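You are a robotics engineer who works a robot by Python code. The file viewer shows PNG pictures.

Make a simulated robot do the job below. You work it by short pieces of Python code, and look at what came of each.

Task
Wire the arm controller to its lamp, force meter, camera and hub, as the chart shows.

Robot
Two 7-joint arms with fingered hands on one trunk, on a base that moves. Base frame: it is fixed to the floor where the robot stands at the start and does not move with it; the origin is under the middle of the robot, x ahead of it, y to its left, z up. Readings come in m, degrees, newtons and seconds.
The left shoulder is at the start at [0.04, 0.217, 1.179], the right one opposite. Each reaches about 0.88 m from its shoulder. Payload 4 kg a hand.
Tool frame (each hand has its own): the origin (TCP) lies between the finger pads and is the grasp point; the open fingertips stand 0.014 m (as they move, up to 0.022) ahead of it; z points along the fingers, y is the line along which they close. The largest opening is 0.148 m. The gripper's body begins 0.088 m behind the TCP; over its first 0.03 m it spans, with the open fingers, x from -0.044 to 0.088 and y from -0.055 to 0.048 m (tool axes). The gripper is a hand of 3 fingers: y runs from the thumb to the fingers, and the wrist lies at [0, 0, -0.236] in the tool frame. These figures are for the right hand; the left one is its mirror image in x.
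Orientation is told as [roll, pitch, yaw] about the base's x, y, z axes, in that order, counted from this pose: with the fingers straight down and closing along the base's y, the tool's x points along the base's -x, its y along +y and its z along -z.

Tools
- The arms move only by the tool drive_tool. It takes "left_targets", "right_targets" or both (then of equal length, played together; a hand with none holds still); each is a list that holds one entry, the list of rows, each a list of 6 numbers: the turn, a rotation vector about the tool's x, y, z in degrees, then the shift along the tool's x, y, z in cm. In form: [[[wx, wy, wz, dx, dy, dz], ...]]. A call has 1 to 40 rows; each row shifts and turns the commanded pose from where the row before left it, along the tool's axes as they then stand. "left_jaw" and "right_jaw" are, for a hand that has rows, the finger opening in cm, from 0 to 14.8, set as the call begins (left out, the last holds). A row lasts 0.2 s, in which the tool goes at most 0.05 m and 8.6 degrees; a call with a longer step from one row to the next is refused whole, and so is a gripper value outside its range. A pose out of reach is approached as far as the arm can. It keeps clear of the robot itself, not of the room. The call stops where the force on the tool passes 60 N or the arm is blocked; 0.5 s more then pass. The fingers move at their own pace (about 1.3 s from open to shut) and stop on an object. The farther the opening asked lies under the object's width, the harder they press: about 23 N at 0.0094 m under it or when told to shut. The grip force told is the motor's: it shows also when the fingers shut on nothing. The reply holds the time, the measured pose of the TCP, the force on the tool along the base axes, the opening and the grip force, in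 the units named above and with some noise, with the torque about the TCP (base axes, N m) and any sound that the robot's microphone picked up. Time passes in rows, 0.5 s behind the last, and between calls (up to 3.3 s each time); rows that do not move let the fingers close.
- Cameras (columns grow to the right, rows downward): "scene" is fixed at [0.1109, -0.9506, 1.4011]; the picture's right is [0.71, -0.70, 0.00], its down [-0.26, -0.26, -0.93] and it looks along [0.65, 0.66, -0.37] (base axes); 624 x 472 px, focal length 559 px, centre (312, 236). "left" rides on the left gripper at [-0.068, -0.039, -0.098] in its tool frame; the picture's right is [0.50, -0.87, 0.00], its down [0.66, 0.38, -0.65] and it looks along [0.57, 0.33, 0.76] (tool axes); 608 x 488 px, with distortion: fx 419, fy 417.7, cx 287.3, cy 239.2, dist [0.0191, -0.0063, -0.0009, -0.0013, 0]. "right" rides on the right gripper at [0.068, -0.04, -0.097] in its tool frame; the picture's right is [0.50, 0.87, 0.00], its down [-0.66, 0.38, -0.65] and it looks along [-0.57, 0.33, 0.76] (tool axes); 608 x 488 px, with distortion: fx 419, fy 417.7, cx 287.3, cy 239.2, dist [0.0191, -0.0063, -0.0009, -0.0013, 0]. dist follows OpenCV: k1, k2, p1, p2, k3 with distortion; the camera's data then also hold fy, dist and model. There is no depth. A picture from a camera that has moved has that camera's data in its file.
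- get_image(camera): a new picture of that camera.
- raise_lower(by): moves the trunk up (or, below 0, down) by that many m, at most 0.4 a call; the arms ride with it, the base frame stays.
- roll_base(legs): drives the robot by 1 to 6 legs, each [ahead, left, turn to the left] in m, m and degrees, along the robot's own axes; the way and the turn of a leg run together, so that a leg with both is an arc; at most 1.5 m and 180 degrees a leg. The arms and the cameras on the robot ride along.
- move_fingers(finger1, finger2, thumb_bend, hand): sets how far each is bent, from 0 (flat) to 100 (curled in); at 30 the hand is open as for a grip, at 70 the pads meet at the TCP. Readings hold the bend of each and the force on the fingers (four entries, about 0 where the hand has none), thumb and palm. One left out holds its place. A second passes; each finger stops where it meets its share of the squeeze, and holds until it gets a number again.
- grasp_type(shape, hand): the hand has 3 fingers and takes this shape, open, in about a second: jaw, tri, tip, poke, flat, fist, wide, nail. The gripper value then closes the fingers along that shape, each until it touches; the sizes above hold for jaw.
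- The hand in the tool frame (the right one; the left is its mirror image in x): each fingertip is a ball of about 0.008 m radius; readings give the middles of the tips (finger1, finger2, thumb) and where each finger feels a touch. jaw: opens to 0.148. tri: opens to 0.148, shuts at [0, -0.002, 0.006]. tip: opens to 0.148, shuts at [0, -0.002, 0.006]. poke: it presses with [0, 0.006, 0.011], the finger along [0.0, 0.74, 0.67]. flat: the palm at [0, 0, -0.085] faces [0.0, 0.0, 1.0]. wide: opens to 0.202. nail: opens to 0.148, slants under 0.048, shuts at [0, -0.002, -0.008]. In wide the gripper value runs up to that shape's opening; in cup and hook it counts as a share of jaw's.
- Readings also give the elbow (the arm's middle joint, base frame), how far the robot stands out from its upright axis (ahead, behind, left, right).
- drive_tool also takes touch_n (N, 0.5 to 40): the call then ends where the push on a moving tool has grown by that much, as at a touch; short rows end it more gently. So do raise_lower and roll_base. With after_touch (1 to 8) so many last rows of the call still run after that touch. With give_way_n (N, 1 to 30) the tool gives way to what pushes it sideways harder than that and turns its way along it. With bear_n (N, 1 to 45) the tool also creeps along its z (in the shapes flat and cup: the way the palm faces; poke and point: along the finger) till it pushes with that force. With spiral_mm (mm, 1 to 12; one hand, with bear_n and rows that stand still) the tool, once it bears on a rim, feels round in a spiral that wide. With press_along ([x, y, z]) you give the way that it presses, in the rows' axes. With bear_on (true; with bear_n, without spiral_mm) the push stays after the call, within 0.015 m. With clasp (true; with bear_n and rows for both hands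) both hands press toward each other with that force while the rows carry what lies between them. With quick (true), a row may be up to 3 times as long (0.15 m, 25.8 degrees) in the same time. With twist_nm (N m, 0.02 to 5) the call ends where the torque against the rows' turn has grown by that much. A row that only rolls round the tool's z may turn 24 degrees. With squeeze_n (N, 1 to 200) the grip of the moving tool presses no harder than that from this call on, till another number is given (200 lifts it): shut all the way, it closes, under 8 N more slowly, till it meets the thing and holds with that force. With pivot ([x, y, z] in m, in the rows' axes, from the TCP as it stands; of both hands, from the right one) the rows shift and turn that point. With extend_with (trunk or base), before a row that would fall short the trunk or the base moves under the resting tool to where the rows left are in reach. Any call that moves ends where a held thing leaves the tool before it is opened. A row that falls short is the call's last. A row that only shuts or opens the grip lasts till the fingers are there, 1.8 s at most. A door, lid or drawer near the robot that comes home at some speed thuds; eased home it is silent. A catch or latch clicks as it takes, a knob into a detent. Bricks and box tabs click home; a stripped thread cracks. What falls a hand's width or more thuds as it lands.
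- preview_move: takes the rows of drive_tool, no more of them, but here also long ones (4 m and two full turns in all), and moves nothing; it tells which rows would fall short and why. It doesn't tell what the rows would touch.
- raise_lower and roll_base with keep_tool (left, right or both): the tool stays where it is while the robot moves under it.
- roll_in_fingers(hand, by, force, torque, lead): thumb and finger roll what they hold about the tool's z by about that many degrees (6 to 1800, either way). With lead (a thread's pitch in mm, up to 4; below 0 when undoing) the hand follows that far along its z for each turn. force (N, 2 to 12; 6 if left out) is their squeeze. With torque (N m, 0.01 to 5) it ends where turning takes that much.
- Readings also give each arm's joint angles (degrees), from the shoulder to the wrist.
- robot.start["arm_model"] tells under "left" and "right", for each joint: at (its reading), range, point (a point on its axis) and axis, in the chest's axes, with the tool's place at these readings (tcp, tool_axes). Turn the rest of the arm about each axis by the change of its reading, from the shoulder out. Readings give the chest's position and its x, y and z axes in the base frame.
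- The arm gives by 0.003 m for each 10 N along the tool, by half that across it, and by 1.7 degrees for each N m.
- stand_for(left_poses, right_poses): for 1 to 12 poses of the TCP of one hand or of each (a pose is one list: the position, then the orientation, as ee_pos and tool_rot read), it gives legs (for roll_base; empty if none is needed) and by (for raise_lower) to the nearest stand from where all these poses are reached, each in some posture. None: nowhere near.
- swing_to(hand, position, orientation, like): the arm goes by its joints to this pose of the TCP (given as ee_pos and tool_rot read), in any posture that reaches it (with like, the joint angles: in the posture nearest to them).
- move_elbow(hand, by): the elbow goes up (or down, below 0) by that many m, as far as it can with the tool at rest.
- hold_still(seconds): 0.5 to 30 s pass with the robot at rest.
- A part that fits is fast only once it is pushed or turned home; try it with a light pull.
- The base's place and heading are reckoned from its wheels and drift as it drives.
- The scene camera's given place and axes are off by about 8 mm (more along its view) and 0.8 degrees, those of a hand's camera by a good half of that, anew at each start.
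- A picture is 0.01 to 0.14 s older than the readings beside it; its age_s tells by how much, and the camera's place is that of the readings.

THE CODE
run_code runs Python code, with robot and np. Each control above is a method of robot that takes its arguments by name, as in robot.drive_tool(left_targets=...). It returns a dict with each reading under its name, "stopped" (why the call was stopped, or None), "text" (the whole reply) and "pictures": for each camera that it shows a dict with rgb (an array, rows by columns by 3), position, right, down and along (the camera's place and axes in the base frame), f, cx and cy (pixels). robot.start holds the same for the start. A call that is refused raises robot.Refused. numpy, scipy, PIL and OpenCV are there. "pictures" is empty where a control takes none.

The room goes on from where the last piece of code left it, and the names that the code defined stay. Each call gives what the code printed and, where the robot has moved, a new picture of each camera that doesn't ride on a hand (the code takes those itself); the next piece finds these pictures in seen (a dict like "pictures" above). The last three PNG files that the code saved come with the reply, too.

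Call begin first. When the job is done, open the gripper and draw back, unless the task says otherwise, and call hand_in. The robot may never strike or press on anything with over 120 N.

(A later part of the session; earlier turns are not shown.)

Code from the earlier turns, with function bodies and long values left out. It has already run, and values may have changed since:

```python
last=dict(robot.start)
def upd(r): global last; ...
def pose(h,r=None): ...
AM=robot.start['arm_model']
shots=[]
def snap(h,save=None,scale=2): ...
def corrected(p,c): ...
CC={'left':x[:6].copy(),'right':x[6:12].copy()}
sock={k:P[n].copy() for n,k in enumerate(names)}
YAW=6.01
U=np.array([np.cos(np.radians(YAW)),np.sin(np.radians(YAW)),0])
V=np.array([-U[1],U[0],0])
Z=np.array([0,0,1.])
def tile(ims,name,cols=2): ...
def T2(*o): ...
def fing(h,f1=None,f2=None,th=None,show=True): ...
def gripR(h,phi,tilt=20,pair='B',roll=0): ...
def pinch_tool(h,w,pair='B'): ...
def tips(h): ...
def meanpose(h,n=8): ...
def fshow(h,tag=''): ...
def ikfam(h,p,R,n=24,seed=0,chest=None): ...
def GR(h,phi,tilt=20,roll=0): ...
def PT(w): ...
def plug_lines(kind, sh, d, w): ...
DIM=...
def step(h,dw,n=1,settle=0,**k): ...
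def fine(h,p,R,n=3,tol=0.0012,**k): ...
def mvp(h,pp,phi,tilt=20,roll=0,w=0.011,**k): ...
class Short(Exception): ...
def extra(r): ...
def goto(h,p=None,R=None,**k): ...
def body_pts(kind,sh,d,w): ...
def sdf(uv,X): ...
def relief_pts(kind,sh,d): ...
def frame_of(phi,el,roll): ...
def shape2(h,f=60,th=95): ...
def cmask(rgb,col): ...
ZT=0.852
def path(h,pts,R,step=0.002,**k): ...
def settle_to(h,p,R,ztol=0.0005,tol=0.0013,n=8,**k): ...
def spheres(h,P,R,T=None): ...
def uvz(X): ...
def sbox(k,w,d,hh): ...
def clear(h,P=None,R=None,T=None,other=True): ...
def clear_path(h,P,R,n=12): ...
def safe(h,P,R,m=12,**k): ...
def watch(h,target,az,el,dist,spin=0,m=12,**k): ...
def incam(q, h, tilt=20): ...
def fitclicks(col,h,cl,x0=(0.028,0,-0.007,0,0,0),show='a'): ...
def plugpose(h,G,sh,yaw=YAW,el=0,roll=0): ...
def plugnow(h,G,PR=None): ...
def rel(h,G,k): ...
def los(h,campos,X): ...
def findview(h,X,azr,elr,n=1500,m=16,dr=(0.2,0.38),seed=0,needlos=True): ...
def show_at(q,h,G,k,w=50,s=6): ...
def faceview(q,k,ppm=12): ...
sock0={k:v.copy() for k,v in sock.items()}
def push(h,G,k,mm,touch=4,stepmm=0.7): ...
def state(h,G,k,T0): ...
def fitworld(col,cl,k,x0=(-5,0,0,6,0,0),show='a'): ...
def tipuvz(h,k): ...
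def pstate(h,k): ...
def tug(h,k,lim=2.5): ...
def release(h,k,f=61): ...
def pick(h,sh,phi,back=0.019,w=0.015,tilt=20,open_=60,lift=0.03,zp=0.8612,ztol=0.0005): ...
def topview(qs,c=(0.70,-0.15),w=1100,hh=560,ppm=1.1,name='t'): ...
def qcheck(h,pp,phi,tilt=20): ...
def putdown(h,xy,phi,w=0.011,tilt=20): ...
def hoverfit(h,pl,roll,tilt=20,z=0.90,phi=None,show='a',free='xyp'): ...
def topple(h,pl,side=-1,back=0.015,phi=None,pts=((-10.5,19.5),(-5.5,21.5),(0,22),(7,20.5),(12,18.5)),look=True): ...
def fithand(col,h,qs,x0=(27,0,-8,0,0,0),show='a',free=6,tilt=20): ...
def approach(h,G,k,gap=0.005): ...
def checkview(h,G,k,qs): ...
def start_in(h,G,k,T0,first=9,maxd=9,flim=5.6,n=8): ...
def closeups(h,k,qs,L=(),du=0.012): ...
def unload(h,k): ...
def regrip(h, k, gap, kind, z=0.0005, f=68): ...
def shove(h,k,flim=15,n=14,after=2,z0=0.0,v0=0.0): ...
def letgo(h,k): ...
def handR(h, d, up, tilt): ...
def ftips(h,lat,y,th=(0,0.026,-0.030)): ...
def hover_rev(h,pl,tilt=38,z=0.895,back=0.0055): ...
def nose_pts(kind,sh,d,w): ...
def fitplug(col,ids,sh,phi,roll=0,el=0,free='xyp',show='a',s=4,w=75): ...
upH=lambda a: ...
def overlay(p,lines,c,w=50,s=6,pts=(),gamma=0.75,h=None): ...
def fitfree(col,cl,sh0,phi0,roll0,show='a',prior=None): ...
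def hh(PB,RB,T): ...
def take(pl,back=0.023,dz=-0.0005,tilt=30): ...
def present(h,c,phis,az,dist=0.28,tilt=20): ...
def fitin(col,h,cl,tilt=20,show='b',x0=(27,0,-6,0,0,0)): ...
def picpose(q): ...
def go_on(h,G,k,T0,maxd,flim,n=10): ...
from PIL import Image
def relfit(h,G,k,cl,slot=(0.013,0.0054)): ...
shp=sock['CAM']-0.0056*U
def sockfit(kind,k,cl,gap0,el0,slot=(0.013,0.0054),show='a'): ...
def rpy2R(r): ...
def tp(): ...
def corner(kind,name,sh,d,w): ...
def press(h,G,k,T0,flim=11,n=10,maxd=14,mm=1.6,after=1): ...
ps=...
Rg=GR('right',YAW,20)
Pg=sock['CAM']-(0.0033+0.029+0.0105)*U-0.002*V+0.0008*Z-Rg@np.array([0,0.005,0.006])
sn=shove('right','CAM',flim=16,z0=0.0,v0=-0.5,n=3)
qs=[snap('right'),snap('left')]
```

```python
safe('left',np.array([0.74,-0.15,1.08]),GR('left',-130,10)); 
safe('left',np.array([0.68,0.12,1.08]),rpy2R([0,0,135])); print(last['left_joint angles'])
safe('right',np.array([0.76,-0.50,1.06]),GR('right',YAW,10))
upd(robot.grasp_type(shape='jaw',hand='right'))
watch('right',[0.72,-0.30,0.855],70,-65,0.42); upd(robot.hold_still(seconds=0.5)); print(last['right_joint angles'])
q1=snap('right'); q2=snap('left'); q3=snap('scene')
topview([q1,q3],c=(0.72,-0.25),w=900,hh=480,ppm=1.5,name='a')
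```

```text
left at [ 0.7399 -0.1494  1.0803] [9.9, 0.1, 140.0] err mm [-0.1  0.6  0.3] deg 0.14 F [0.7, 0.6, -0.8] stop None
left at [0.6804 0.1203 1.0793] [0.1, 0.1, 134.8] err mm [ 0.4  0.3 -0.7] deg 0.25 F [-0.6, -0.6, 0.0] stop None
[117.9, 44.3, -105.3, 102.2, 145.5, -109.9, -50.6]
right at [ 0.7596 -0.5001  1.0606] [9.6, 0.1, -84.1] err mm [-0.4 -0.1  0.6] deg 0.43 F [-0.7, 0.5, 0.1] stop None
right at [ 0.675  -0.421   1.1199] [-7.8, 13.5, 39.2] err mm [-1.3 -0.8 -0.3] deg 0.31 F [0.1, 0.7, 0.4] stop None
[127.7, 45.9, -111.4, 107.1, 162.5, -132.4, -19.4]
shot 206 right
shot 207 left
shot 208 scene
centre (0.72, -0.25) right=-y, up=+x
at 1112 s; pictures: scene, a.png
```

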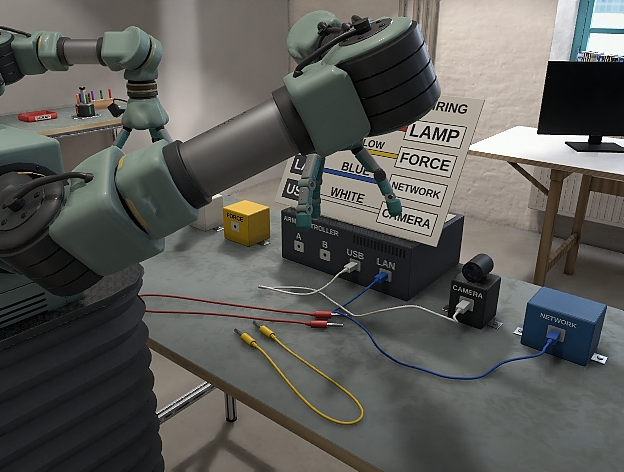

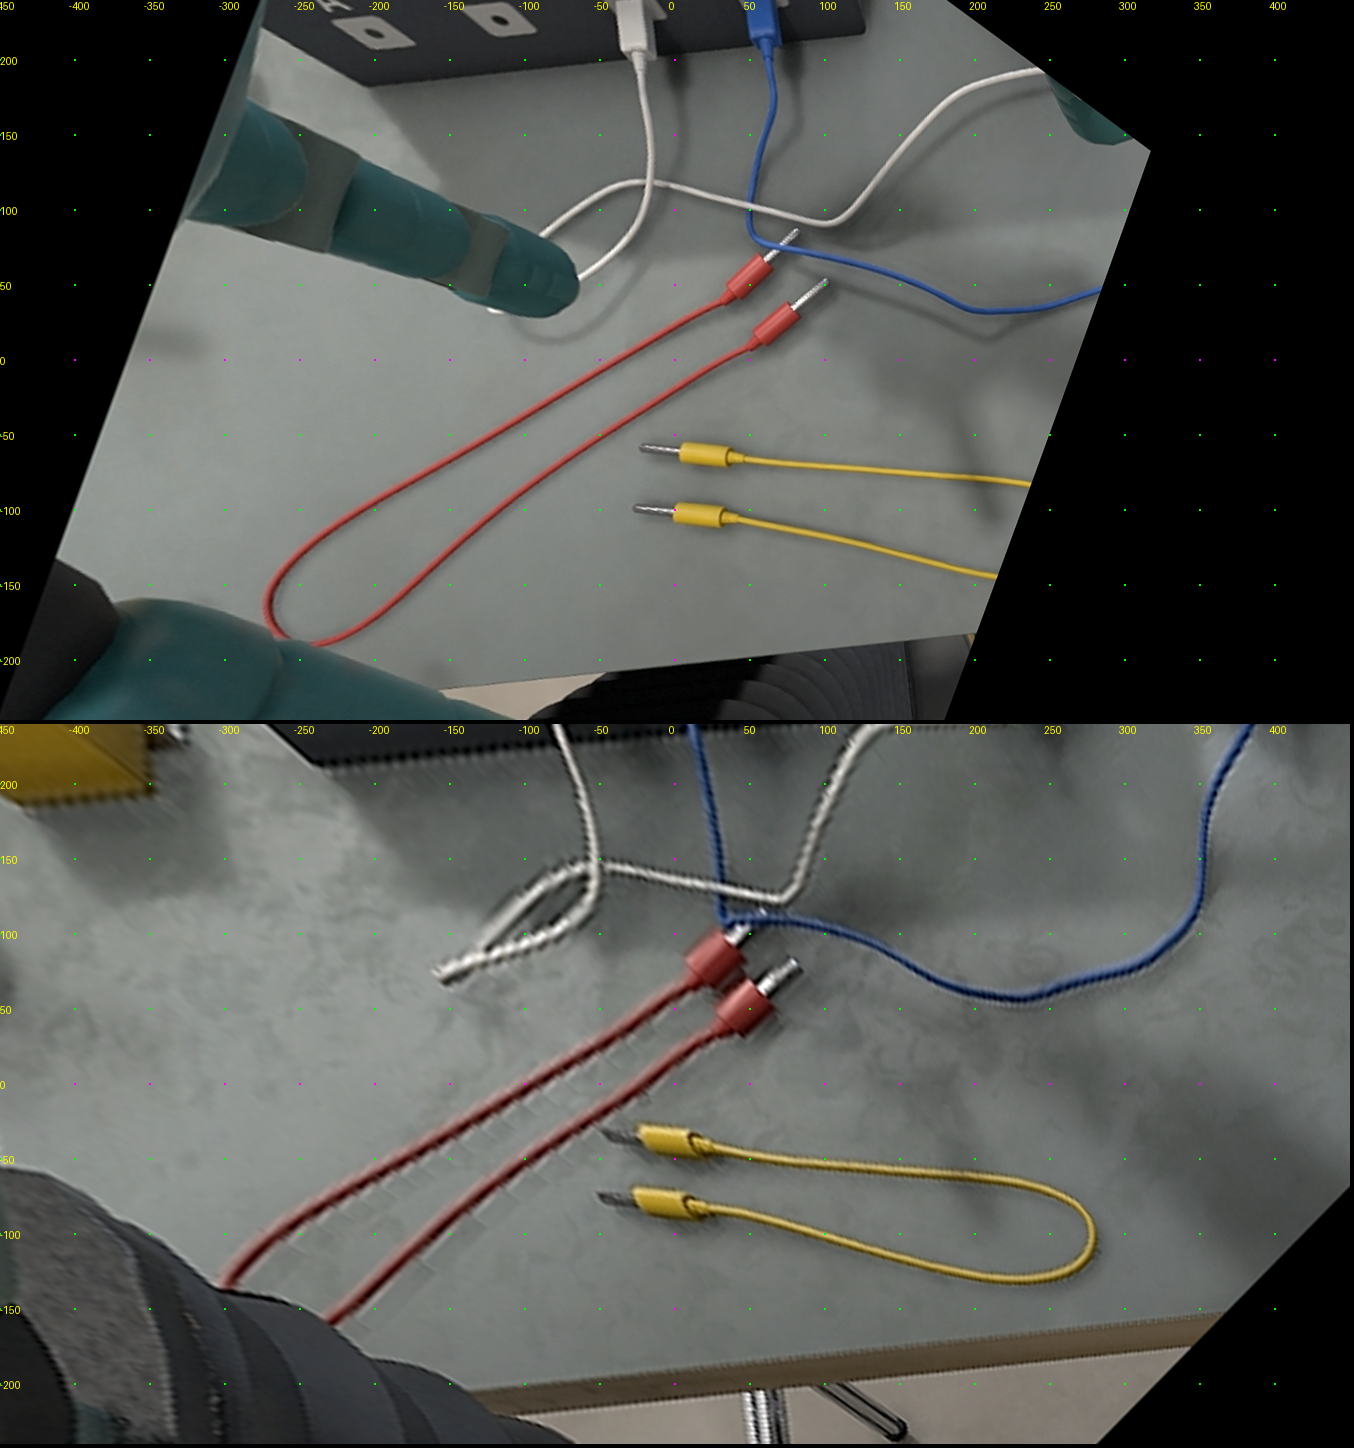

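```python
r1=fitplug('red',[206],[0.786,-0.311,ZT+0.0075],-48,0,free='xyp',show=None,s=8,w=37)
r2=fitplug('red',[206],[0.754,-0.329,ZT+0.0075],-48,0,free='xyp',show=None,s=8,w=37)
y1=fitplug('yellow',[206],[0.660,-0.254,ZT+0.0075],85,0,free='xyp',show=None,s=8,w=37)
y2=fitplug('yellow',[206],[0.618,-0.250,ZT+0.0075],85,0,free='xyp',show=None,s=8,w=37)
tile([r1['ims'][0],r2['ims'][0],y1['ims'][0],y2['ims'][0]],'a')
for t in (20,30): print(qcheck('left',r1['sh']-0.02*r1['d'],r1['phi'],t))
print(AM['left']['range'])
print(qcheck('left',sock['LAMP']-0.03*U,YAW,20),qcheck('left',sock['FORCE']-0.03*U,YAW,20),qcheck('right',sock['B']-0.03*U,YAW,20),qcheck('right',sock['A']-0.03*U,YAW,20),qcheck('left',sock['A']-0.03*U,YAW,20))
```

```text
red sh [ 0.784  -0.3125  0.8595] phi,el,roll [-47.   0.   0.] score -0.192
red sh [ 0.7523 -0.3307  0.8595] phi,el,roll [-49.9   0.    0. ] score -0.188
yellow sh [ 0.6583 -0.2595  0.8595] phi,el,roll [83.9  0.   0. ] score -0.204
yellow sh [ 0.6186 -0.2556  0.8595] phi,el,roll [84.  0.  0.] score -0.214
(array([ 76.,  -6., -88.,  73.,  91., -84.,  52.]), np.float64(0.0))
(array([ 70.,  -0., -84.,  84.,  77., -80.,  54.]), np.float64(0.0))
[[-66.0, 170.0], [-23.0, 147.0], [-147.0, 147.0], [2.0, 144.0], [-164.0, 164.0], [-164.0, 164.0], [-172.0, 172.0]]
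(array([ 80.,  47., -84.,  79.,  97., -83.,  57.]), np.float64(0.0)) (array([ 82.,  34., -88.,  84.,  94., -89.,  79.]), np.float64(0.0)) (array([ 83.,  18., -90.,  76.,  94., -91.,  88.]), np.float64(0.0)) (array([ 83.,   7., -90.,  67.,  94., -92.,  91.]), np.float64(0.0)) (array([ 83.,   6., -90.,  67.,  94., -92.,  91.]), np.float64(0.0))
at 1112 s; pictures: a.png
```

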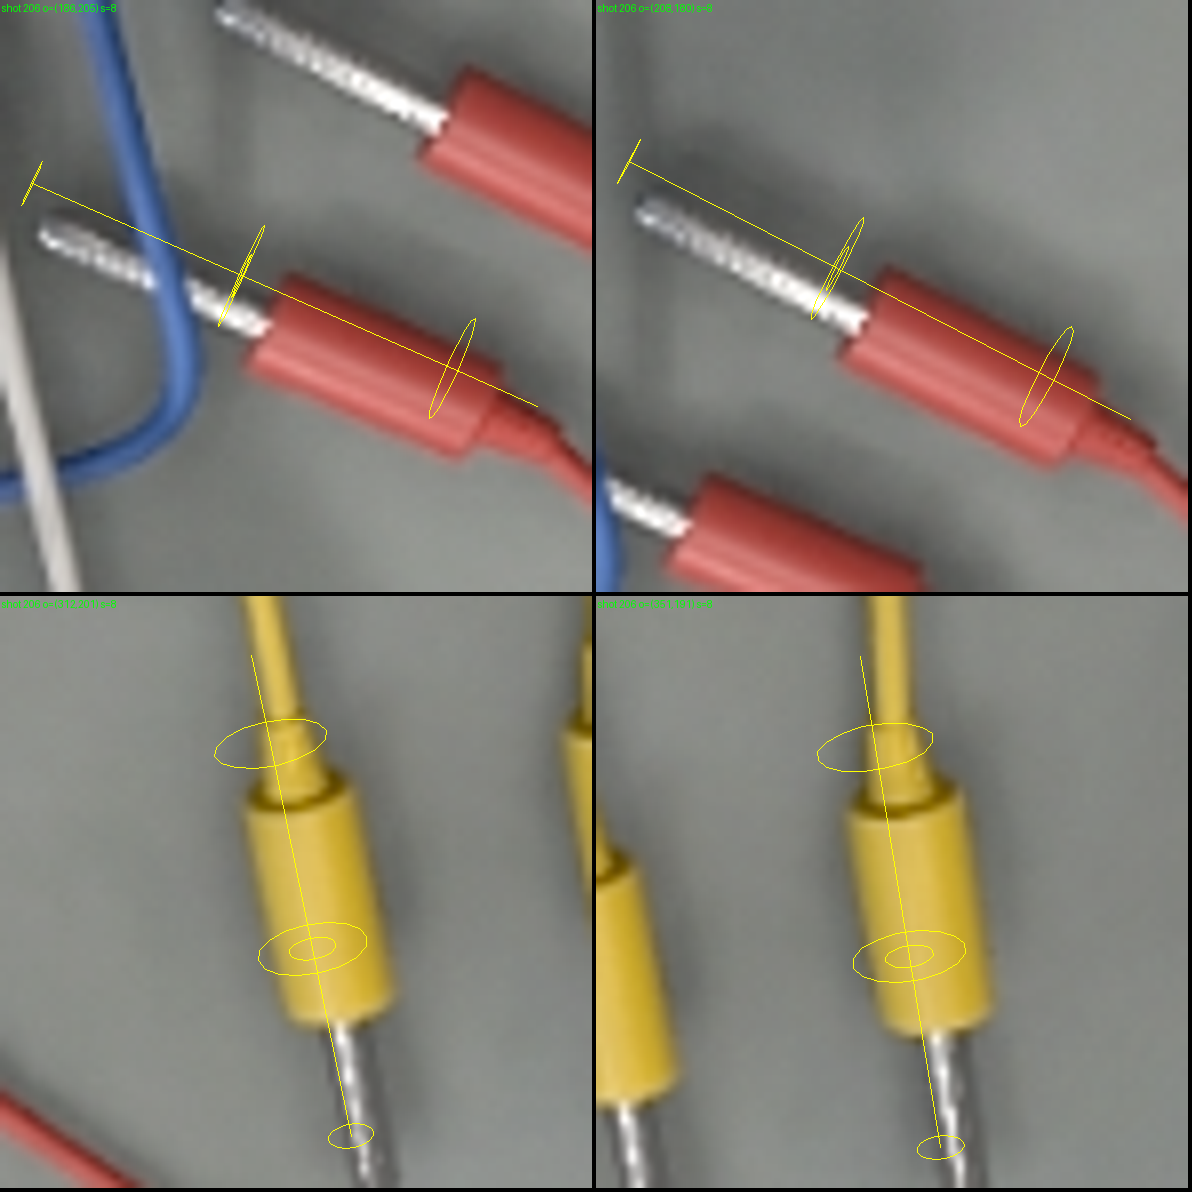

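```python
tile([overlay(206,plug_lines('ban',p_['sh'],p_['d'],p_['w']),p_['sh']-0.008*p_['d'],w=37,s=8) for p_ in (r1,r2,y1,y2)],'a')
```

```text
at 1112 s; pictures: a.png
```

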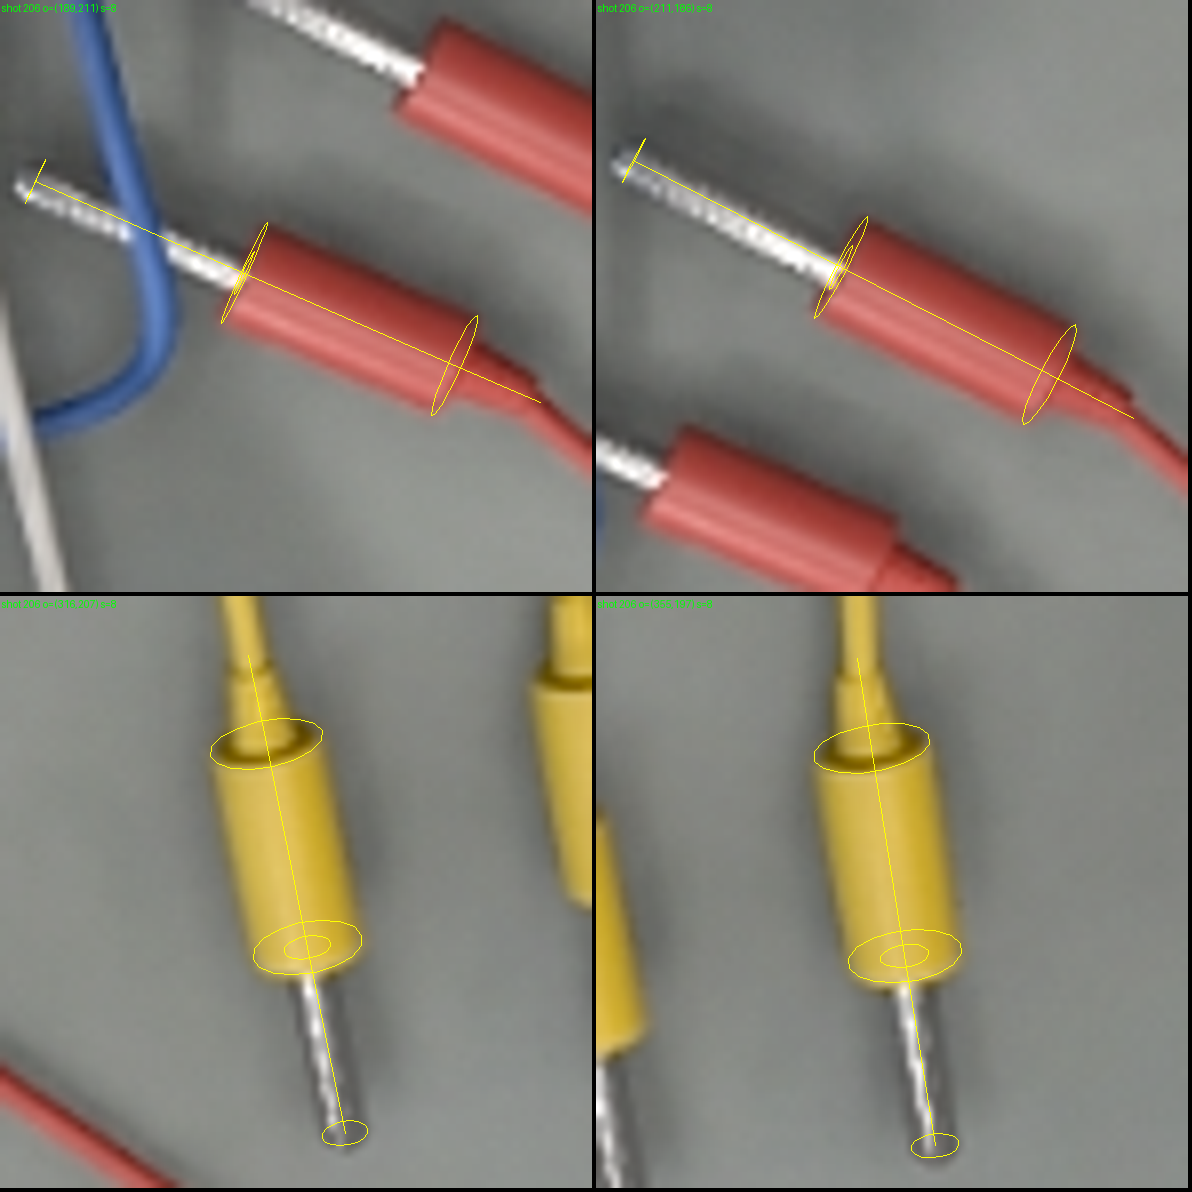

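```python
def cam(p):
    if isinstance(p,int): p=shots[p]
    if 'hand' in p and not p.get('done'):
        q=dict(corrected(p,CC[p['hand']])); q['done']=True; return q
    return p
DIM['ban'].update(L=0.030,n=0.030)
safe('right',np.array([0.66,-0.62,1.08]),rpy2R([-5,5,20])); print(last['right_joint angles'])
shape2('left',62)
safe('left',np.array([0.72,-0.10,1.02]),GR('left',-70,20)); print(last['left_joint angles'])
safe('left',np.array([0.765,-0.29,0.97]),GR('left',-47,25)); print(last['left_joint angles'])
r1=hoverfit('left',r1,0,tilt=25,z=0.895); print(last['left_joint angles'],clear('left'))
Image.fromarray(shots[-1]['rgb']).resize((1216,976),Image.LANCZOS).save('b.png')
```

```text
right at [ 0.6613 -0.6229  1.0802] [-5.4, 5.2, 20.2] err mm [ 1.3 -2.9  0.2] deg 0.5 F [-0.4, 0.8, 0.4] stop None
[130.5, 75.5, -113.9, 102.3, 152.2, -140.0, -25.2]
left 1116.2 [62.0, 62.0, 97.0] [[-19.6, 11.9, 5.7], [19.6, 11.1, 5.9], [0.2, 25.6, -34.3]] [0.1, 0.1, 0.0, 0.1, 0.1, 0.1]
left at [ 0.7201 -0.099   1.0198] [19.8, -0.3, -160.1] err mm [ 0.1  1.  -0.2] deg 0.37 F [-0.2, 0.4, -0.2] stop None
[113.5, 24.1, -112.0, 101.9, 128.9, -64.3, 11.3]
left at [ 0.7667 -0.2911  0.9701] [24.9, 0.3, -136.8] err mm [ 1.7 -1.1  0.1] deg 0.37 F [0.0, 0.0, 0.2] stop None
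[111.1, -7.0, -118.4, 83.4, 113.8, -49.3, 48.5]
shot 209 left
red sh [ 0.7822 -0.3114  0.8595] phi,el,roll [-46.7   0.    0. ] score -0.197
[101.6, -8.5, -120.4, 80.0, 103.7, -46.6, 51.1] {'table': 36, 'ctl': 108, 'chart': 135}
at 1123 s; pictures: scene, a.png, b.png
```

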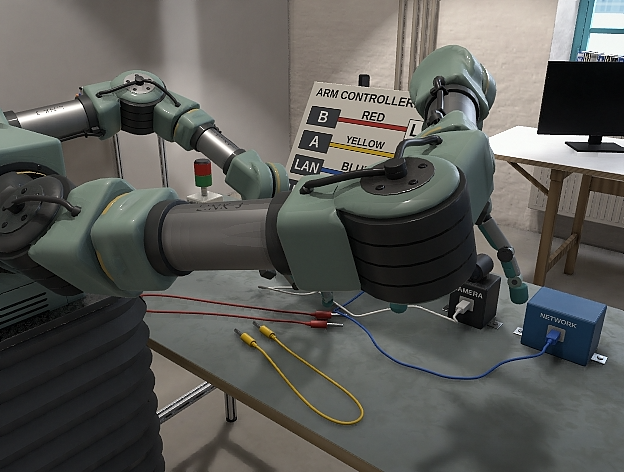

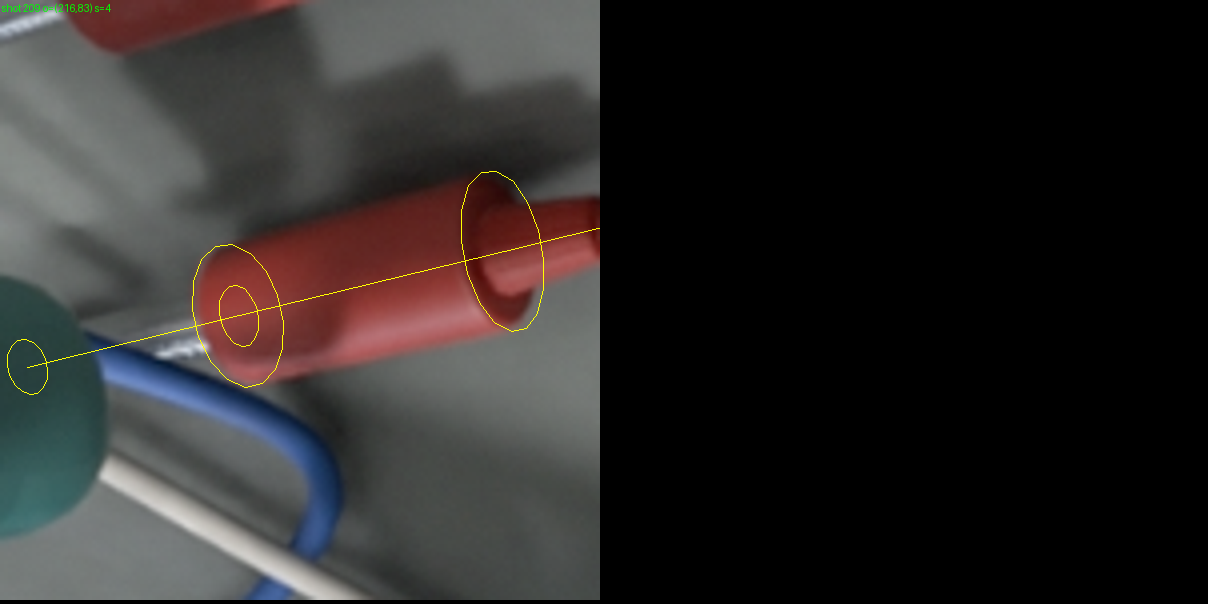

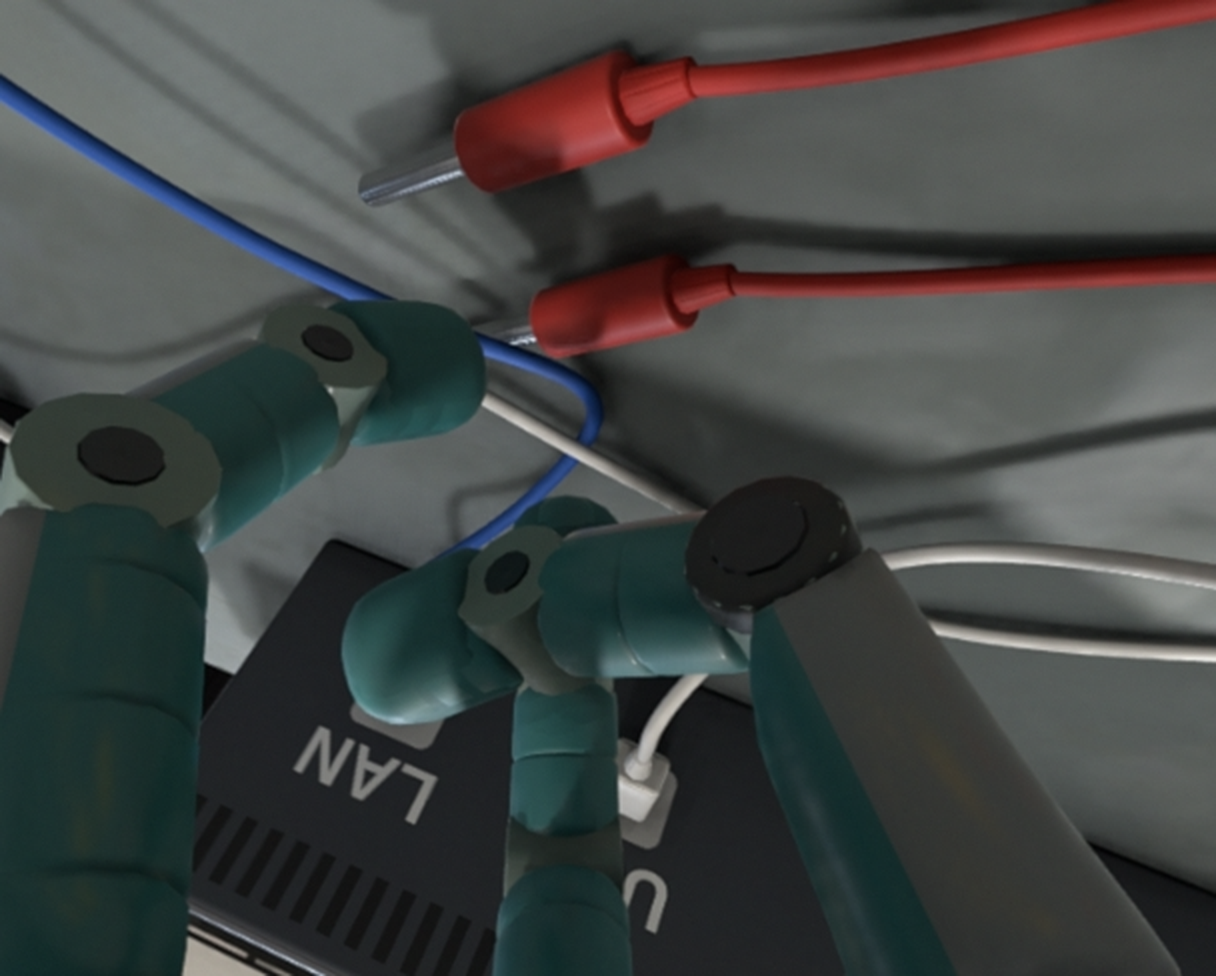

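```python
pick('left',r1['sh'],r1['phi'],back=0.020,w=0.014,tilt=25,open_=63,lift=0,zp=0.8612,ztol=0.0005)
P,Rc=pose('left')
goto('left',P+0.002*Z,Rc,step=0.001,quiet=True); fshow('left')
goto('left',P+0.0025*Z-0.04*r1['d'],Rc,step=0.004); fshow('left')
goto('left',P+0.03*Z-0.045*r1['d'],Rc,step=0.004); fshow('left'); print(last['left_touch'])
q=snap('left','a')
```

```text
settled 4 [-0.4  1.2  0.5] [0.1, -0.1, 0.8]
left bend [68.0, 68.0, 98.0] tips [[-12.3, 4.5, 5.8], [12.0, 3.9, 5.4], [-0.9, 25.5, -28.8]] ff [7.7, 7.8, 0.0, 0.0, 0.0, 0.1] grip 7.4 F [1.5, -0.9, 2.2] 
[[-0.0054, 0.0037, 0.0068], [0.0066, 0.0031, 0.0067], None] [[ 0.7569 -0.3034  0.8604]
 [ 0.774  -0.2861  0.8606]]
 1130.5 [68.0, 68.0, 96.0] [[-11.4, 2.3, 4.6], [12.0, 3.9, 5.4], [-0.9, 25.5, -28.8]] [7.4, 7.4, 0.0, 0.1, 0.0, 0.1]
left at [ 0.735  -0.2614  0.8678] [25.2, 0.1, -136.3] err mm [ 1.2 -0.3  1.5] deg 0.14 F [0.3, -0.4, 0.2] stop None
 1132.8 [68.0, 68.0, 98.0] [[-11.4, 2.3, 4.6], [11.8, 2.3, 4.9], [-0.9, 25.5, -28.8]] [7.1, 7.3, 0.0, 0.0, 0.0, 0.0]
left at [ 0.7295 -0.259   0.8931] [25.2, 0.1, -136.3] err mm [-0.9 -1.5 -0.7] deg 0.14 F [-0.1, 0.3, 0.3] stop None
 1134.6 [68.0, 68.0, 98.0] [[-11.4, 2.3, 4.6], [11.8, 2.3, 4.9], [-0.9, 25.5, -28.8]] [7.0, 7.2, 0.0, 0.1, 0.0, 0.0]
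[[-0.0059, 0.0017, 0.0073], [0.0059, 0.0028, 0.0069], None]
shot 210 left
at 1135 s; pictures: scene, a.png
```

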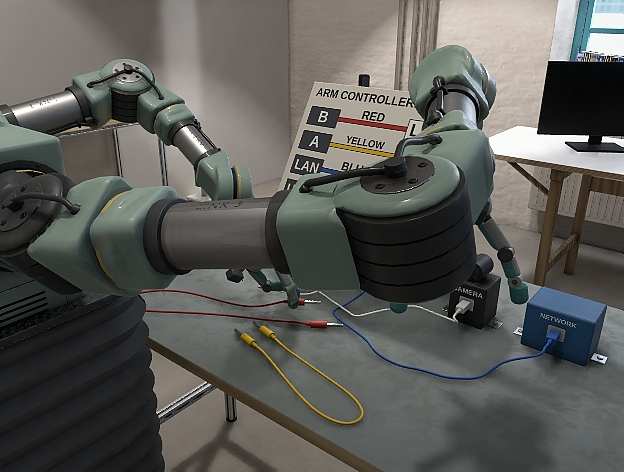

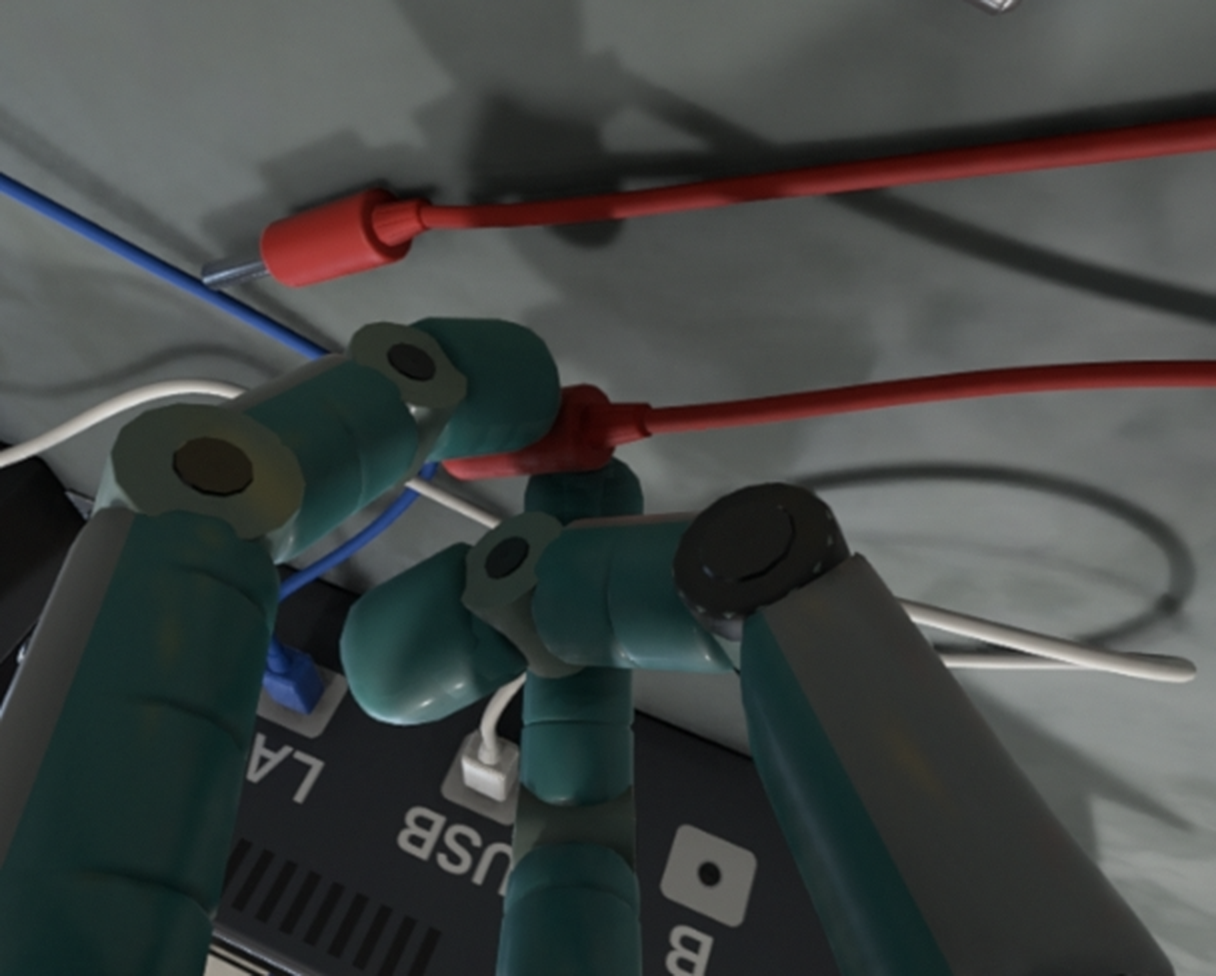

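```python
def carry(h,pp,phi,tilt=20,step=0.012,**k):
    Rq=GR(h,phi,tilt); r=safe(h,np.array(pp)-Rq@PT(0.013),Rq,step=step,ang=4,**k); print('   q',r[h+'_joint angles'],'ff',r[h+'_finger forces'][:2]); return r
carry('left',[0.74,-0.24,0.99],-45,25)
carry('left',[0.78,-0.10,1.0],-35,25)
carry('left',[0.78,0.03,0.99],-35,25)
qs=present('left',[0.78,0.03,0.99],(-65,-30,6),105,0.28,tilt=25); print(last['right_joint angles'],last['left_joint angles'])
```

```text
left at [ 0.731  -0.2318  0.9935] [25.1, 0.1, -135.3] err mm [-1.8  1.   1.6] deg 0.33 F [-0.1, -0.3, 0.2] stop None
   q [115.5, 3.3, -117.3, 99.9, 106.3, -49.9, 58.7] ff [7.1, 7.5]
left at [ 0.7745 -0.0935  0.9996] [25.0, -0.2, -124.7] err mm [ 2.8  0.7 -2.3] deg 0.36 F [-0.3, 1.0, -1.1] stop None
   q [117.1, 19.4, -122.0, 102.6, 108.2, -51.0, 53.9] ff [7.1, 7.5]
left at [0.7694 0.0369 0.9919] [25.3, 0.1, -125.2] err mm [-2.3  1.1  0. ] deg 0.37 F [0.1, 0.5, 0.1] stop None
   q [116.0, 37.8, -123.5, 105.6, 109.4, -52.7, 37.1] ff [7.1, 7.2]
left at [0.7765 0.0382 0.993 ] [24.9, 0.0, -154.8] err mm [ 0.6 -0.5  0.9] deg 0.22 F [0.1, -0.1, -0.5] stop None
right at [ 0.8249 -0.1111  1.0536] [13.0, -20.8, 72.5] err mm [-2.1  1.6  1.8] deg 0.34 F [1.2, -0.4, 0.2] stop None
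shot 211 right
shot 212 right
shot 213 right
shot 214 left
 1154.2 [69.0, 68.0, 99.0] [[-11.4, 2.3, 4.6], [11.8, 2.3, 4.9], [-0.9, 25.5, -28.8]] [7.0, 7.1, 0.0, 0.1, 0.0, 0.0]
[95.7, 14.9, -81.7, 60.5, 141.7, -103.8, -78.9] [120.1, 26.8, -127.3, 110.3, 98.5, -65.1, 102.1]
at 1154 s; pictures: scene, a.png
```

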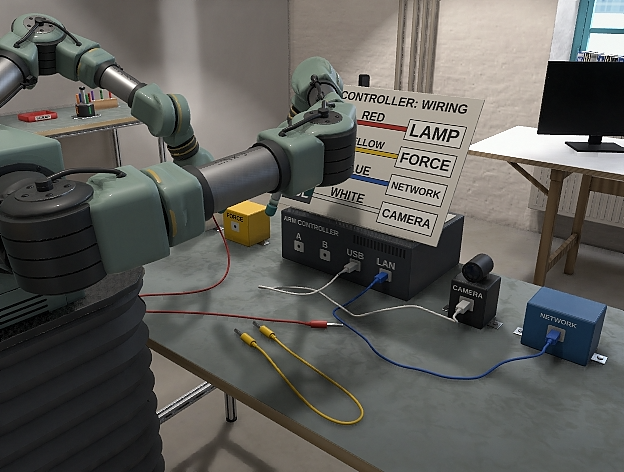

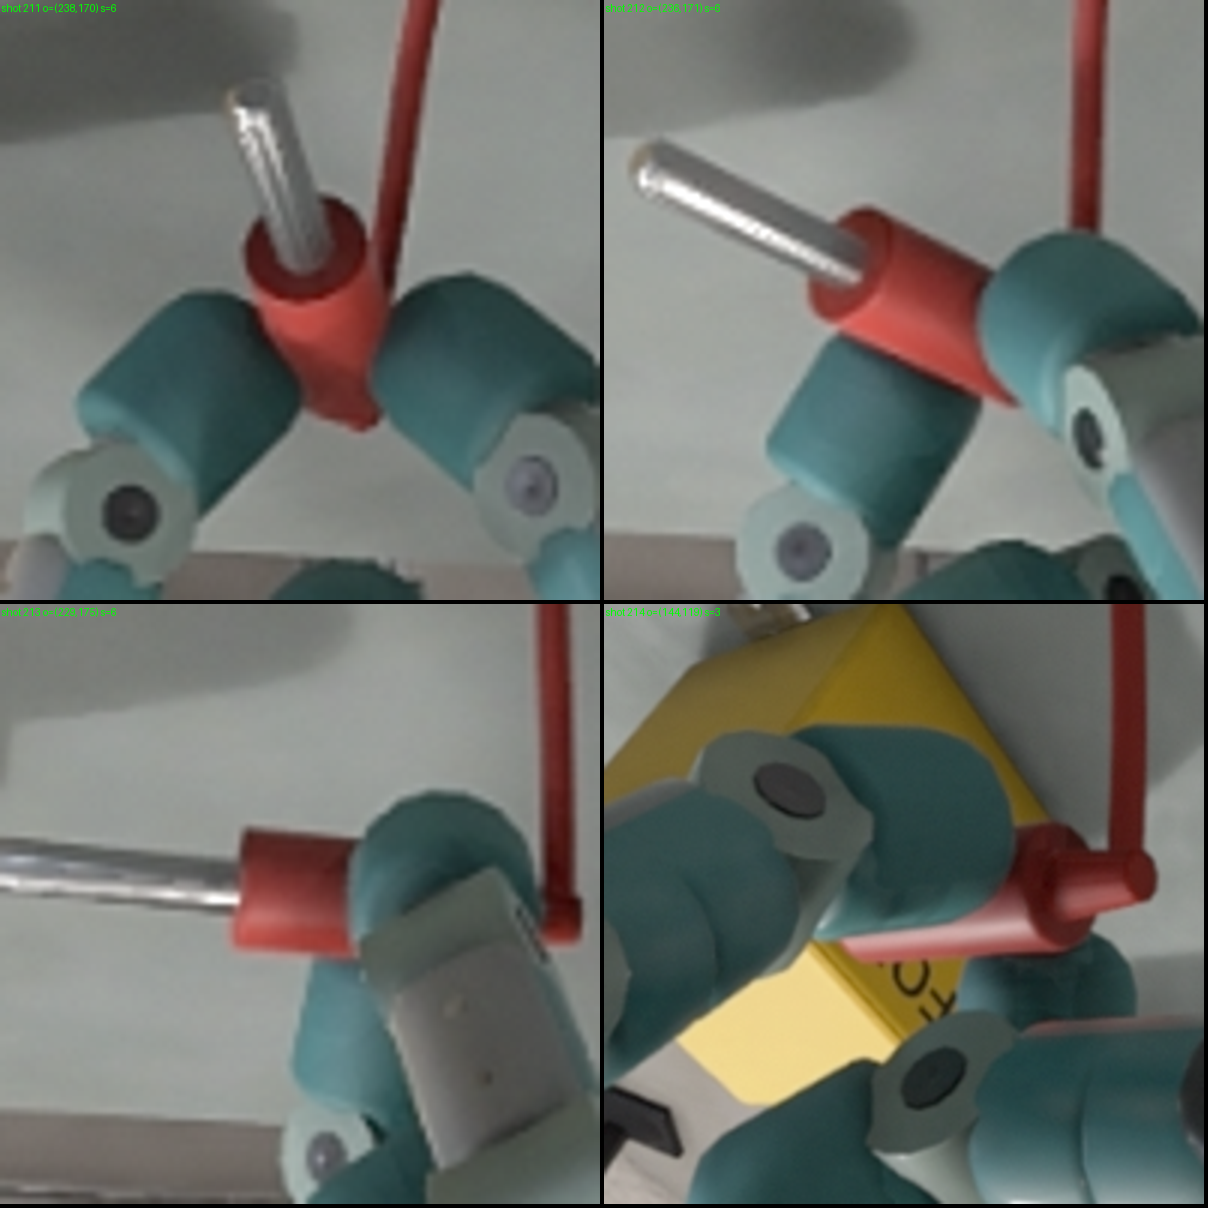

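```python
_corner0=corner
def corner(kind,name,sh,d,w):
    if name=='ball': return sh+d*(DIM[kind]['n']-0.003)
    return _corner0(kind,name,sh,d,w)
corner2=corner
def bancrops(qs,h,tilt):
    tile([overlay(incam(q,h,tilt),[],np.array([0.012,0,-0.006]) if q['hand']==h else np.array([0.038,0,-0.007]),*((75,4) if q['hand']==h else (50,6))) for q in qs],'a')
bancrops(qs,'left',25)
```

```text
at 1154 s; pictures: a.png
```

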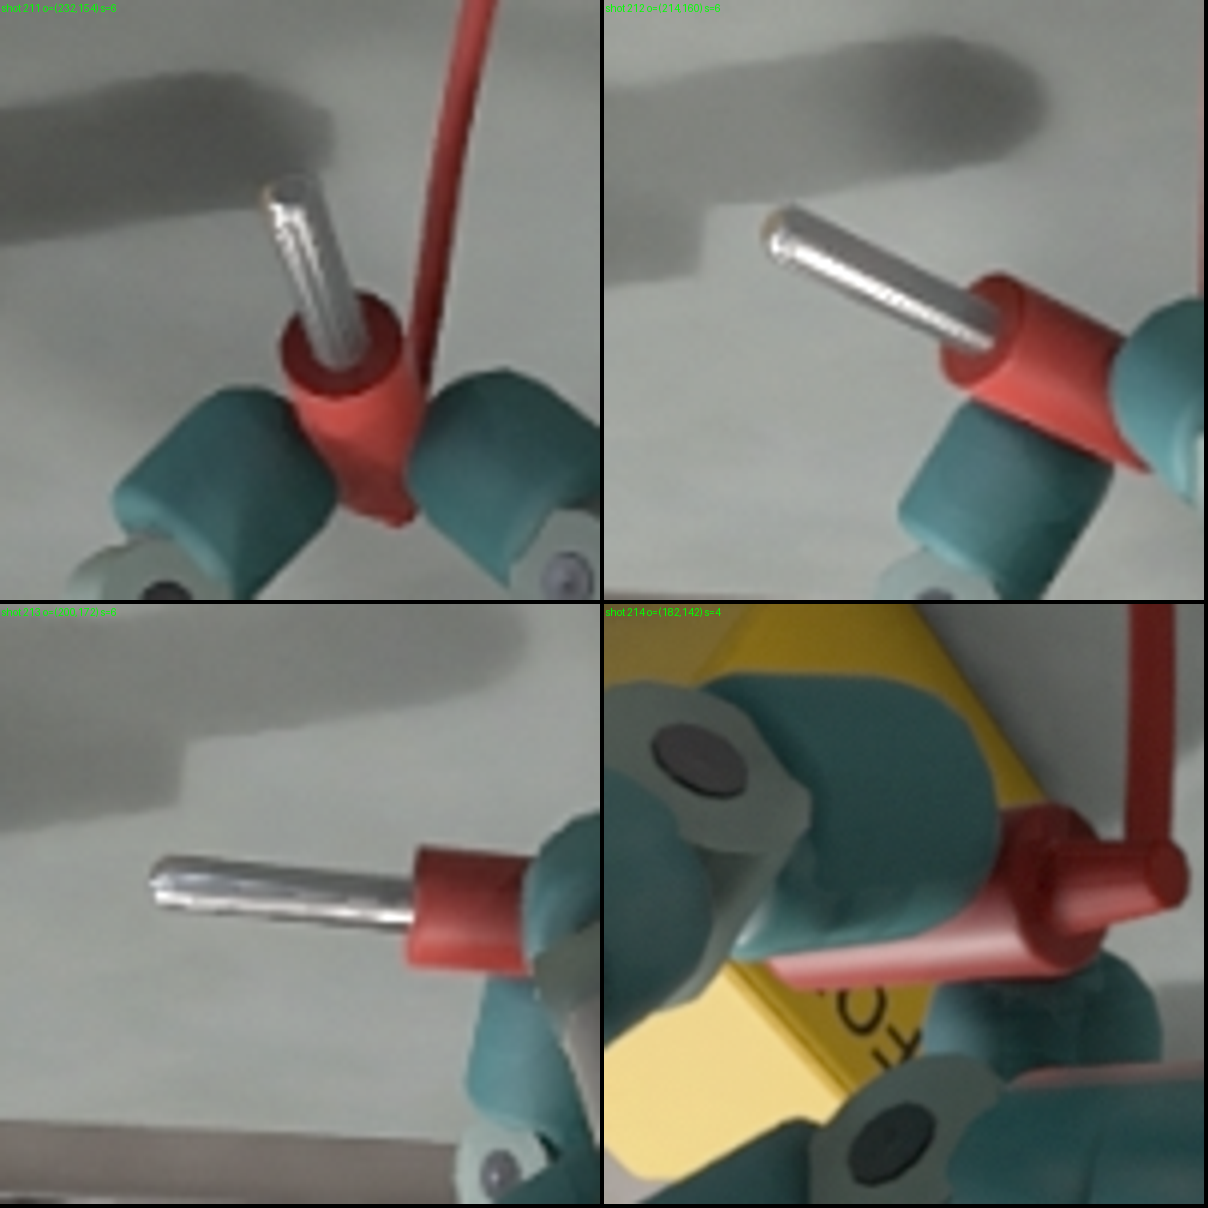

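```python
G=fitin('red','left',{211:{'sh':(341,345),'ball':(292,202)},212:{'sh':(380,329),'ball':(186,234)},213:{'sh':(412,302),'ball':(174,277)},214:{'rear':(455,286),'relief':(562,270)}},tilt=25,show='b')
T0=np.array(last['left_fingertips'])[:2]
sock['LAMP']=sock0['LAMP']+0.0015*U; sock['FORCE']=sock0['FORCE']+0.0015*U
P_,R_=plugpose('left',G,np.array([0.775,0.20,0.97])); safe('left',P_,R_,step=0.012)
approach('left',G,'LAMP',gap=0.007); fshow('left')
```

```text
in hand [26.3 -0.4 -7.8  0.1 -3.4 -0. ] +- [ 0.6  0.5  0.5  0.9  0.9 30. ] offs [ 2.  -0.9 -0.8  0.   0.6 -0.   0.4  0.8] rms 0.66
left at [0.7477 0.1988 0.9746] [28.2, -0.5, -84.1] err mm [-0.7  1.1 -1.6] deg 0.55 F [-0.2, -0.4, -0.2] stop None
left at [0.7603 0.2418 0.9373] [28.4, 0.2, -84.1] err mm [ 0.7 -0.9  0.8] deg 0.19 F [0.5, 0.1, -0.4] stop None
left at [0.7894 0.2463 0.9021] [28.6, -0.1, -84.1] err mm [0.  0.4 0.6] deg 0.21 F [-0.1, -0.7, -0.3] stop None
settled 1 [ 0.5  0.6 -0.2] [-0.4, 0.5, 0.3]
rel [-6.5  0.5 -0.3] [101.7, 52.4, -121.2, 95.0, 86.0, -55.7, 67.4]
 1162.4 [69.0, 68.0, 99.0] [[-11.4, 2.3, 4.6], [11.6, 2.6, 4.6], [-0.9, 25.5, -28.8]] [7.1, 7.1, 0.1, 0.1, 0.0, 0.0]
at 1162 s; pictures: scene, b.png
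```

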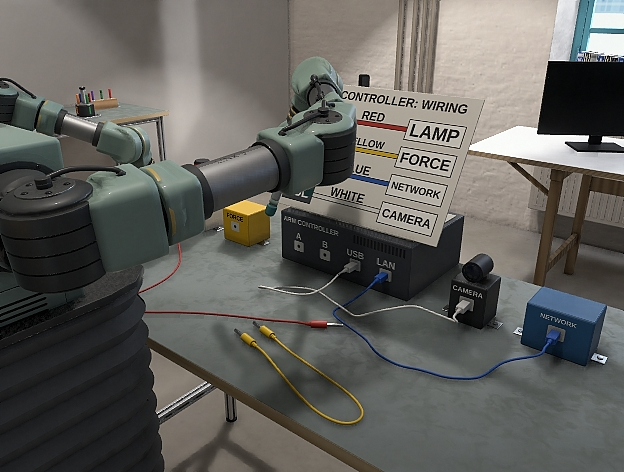

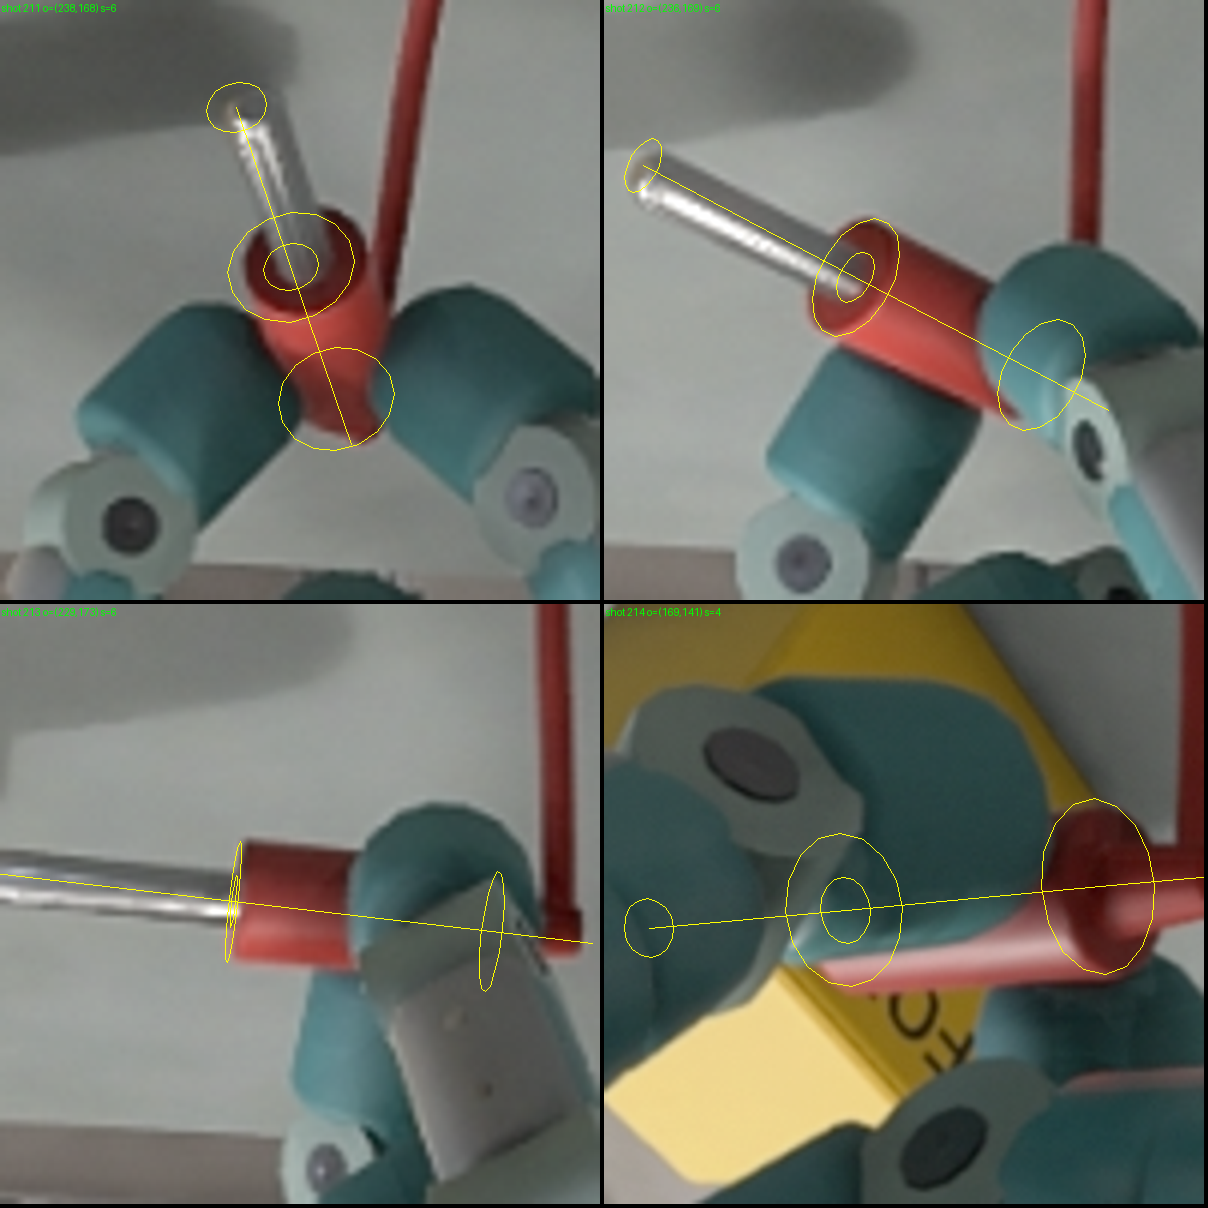

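```python
def sideview(h,G,k,azr,elr,dr=(0.2,0.5),m=16):
    o='left' if h=='right' else 'right'
    P,Rv=findview(o,sock[k]-0.008*U,azr,elr,dr=dr,m=m); safe(o,P,Rv,settle=1,m=m-5); upd(robot.hold_still(seconds=0.5))
    q=snap(o); q['other']=pose(h); return q
def bancheck(h,G,k,qs,gap=0.012):
    tile([overlay(q,[],sock[k]-gap*U,*((75,4) if q['hand']==h else (30,10)),gamma=0.6) for q in qs],'a'); print('model',rel(h,G,k))
qs=[sideview('left',G,'LAMP',(60,85),(-30,-8)),snap('left')]
bancheck('left',G,'LAMP',qs)
```

```text
view 0.269 70 -26 {'post': 31, 'hand': 36, 'chart': 38} [ 89. -15. -93.  55.  78. -71. -20.]
right at [0.8519 0.1226 0.9829] [-4.9, -40.7, 37.7] err mm [0.5 1.1 0.7] deg 0.47 F [-0.6, 1.6, -0.3] stop None
shot 215 right
shot 216 left
model [-6.6  0.7 -0.4]
at 1166 s; pictures: scene, a.png
```

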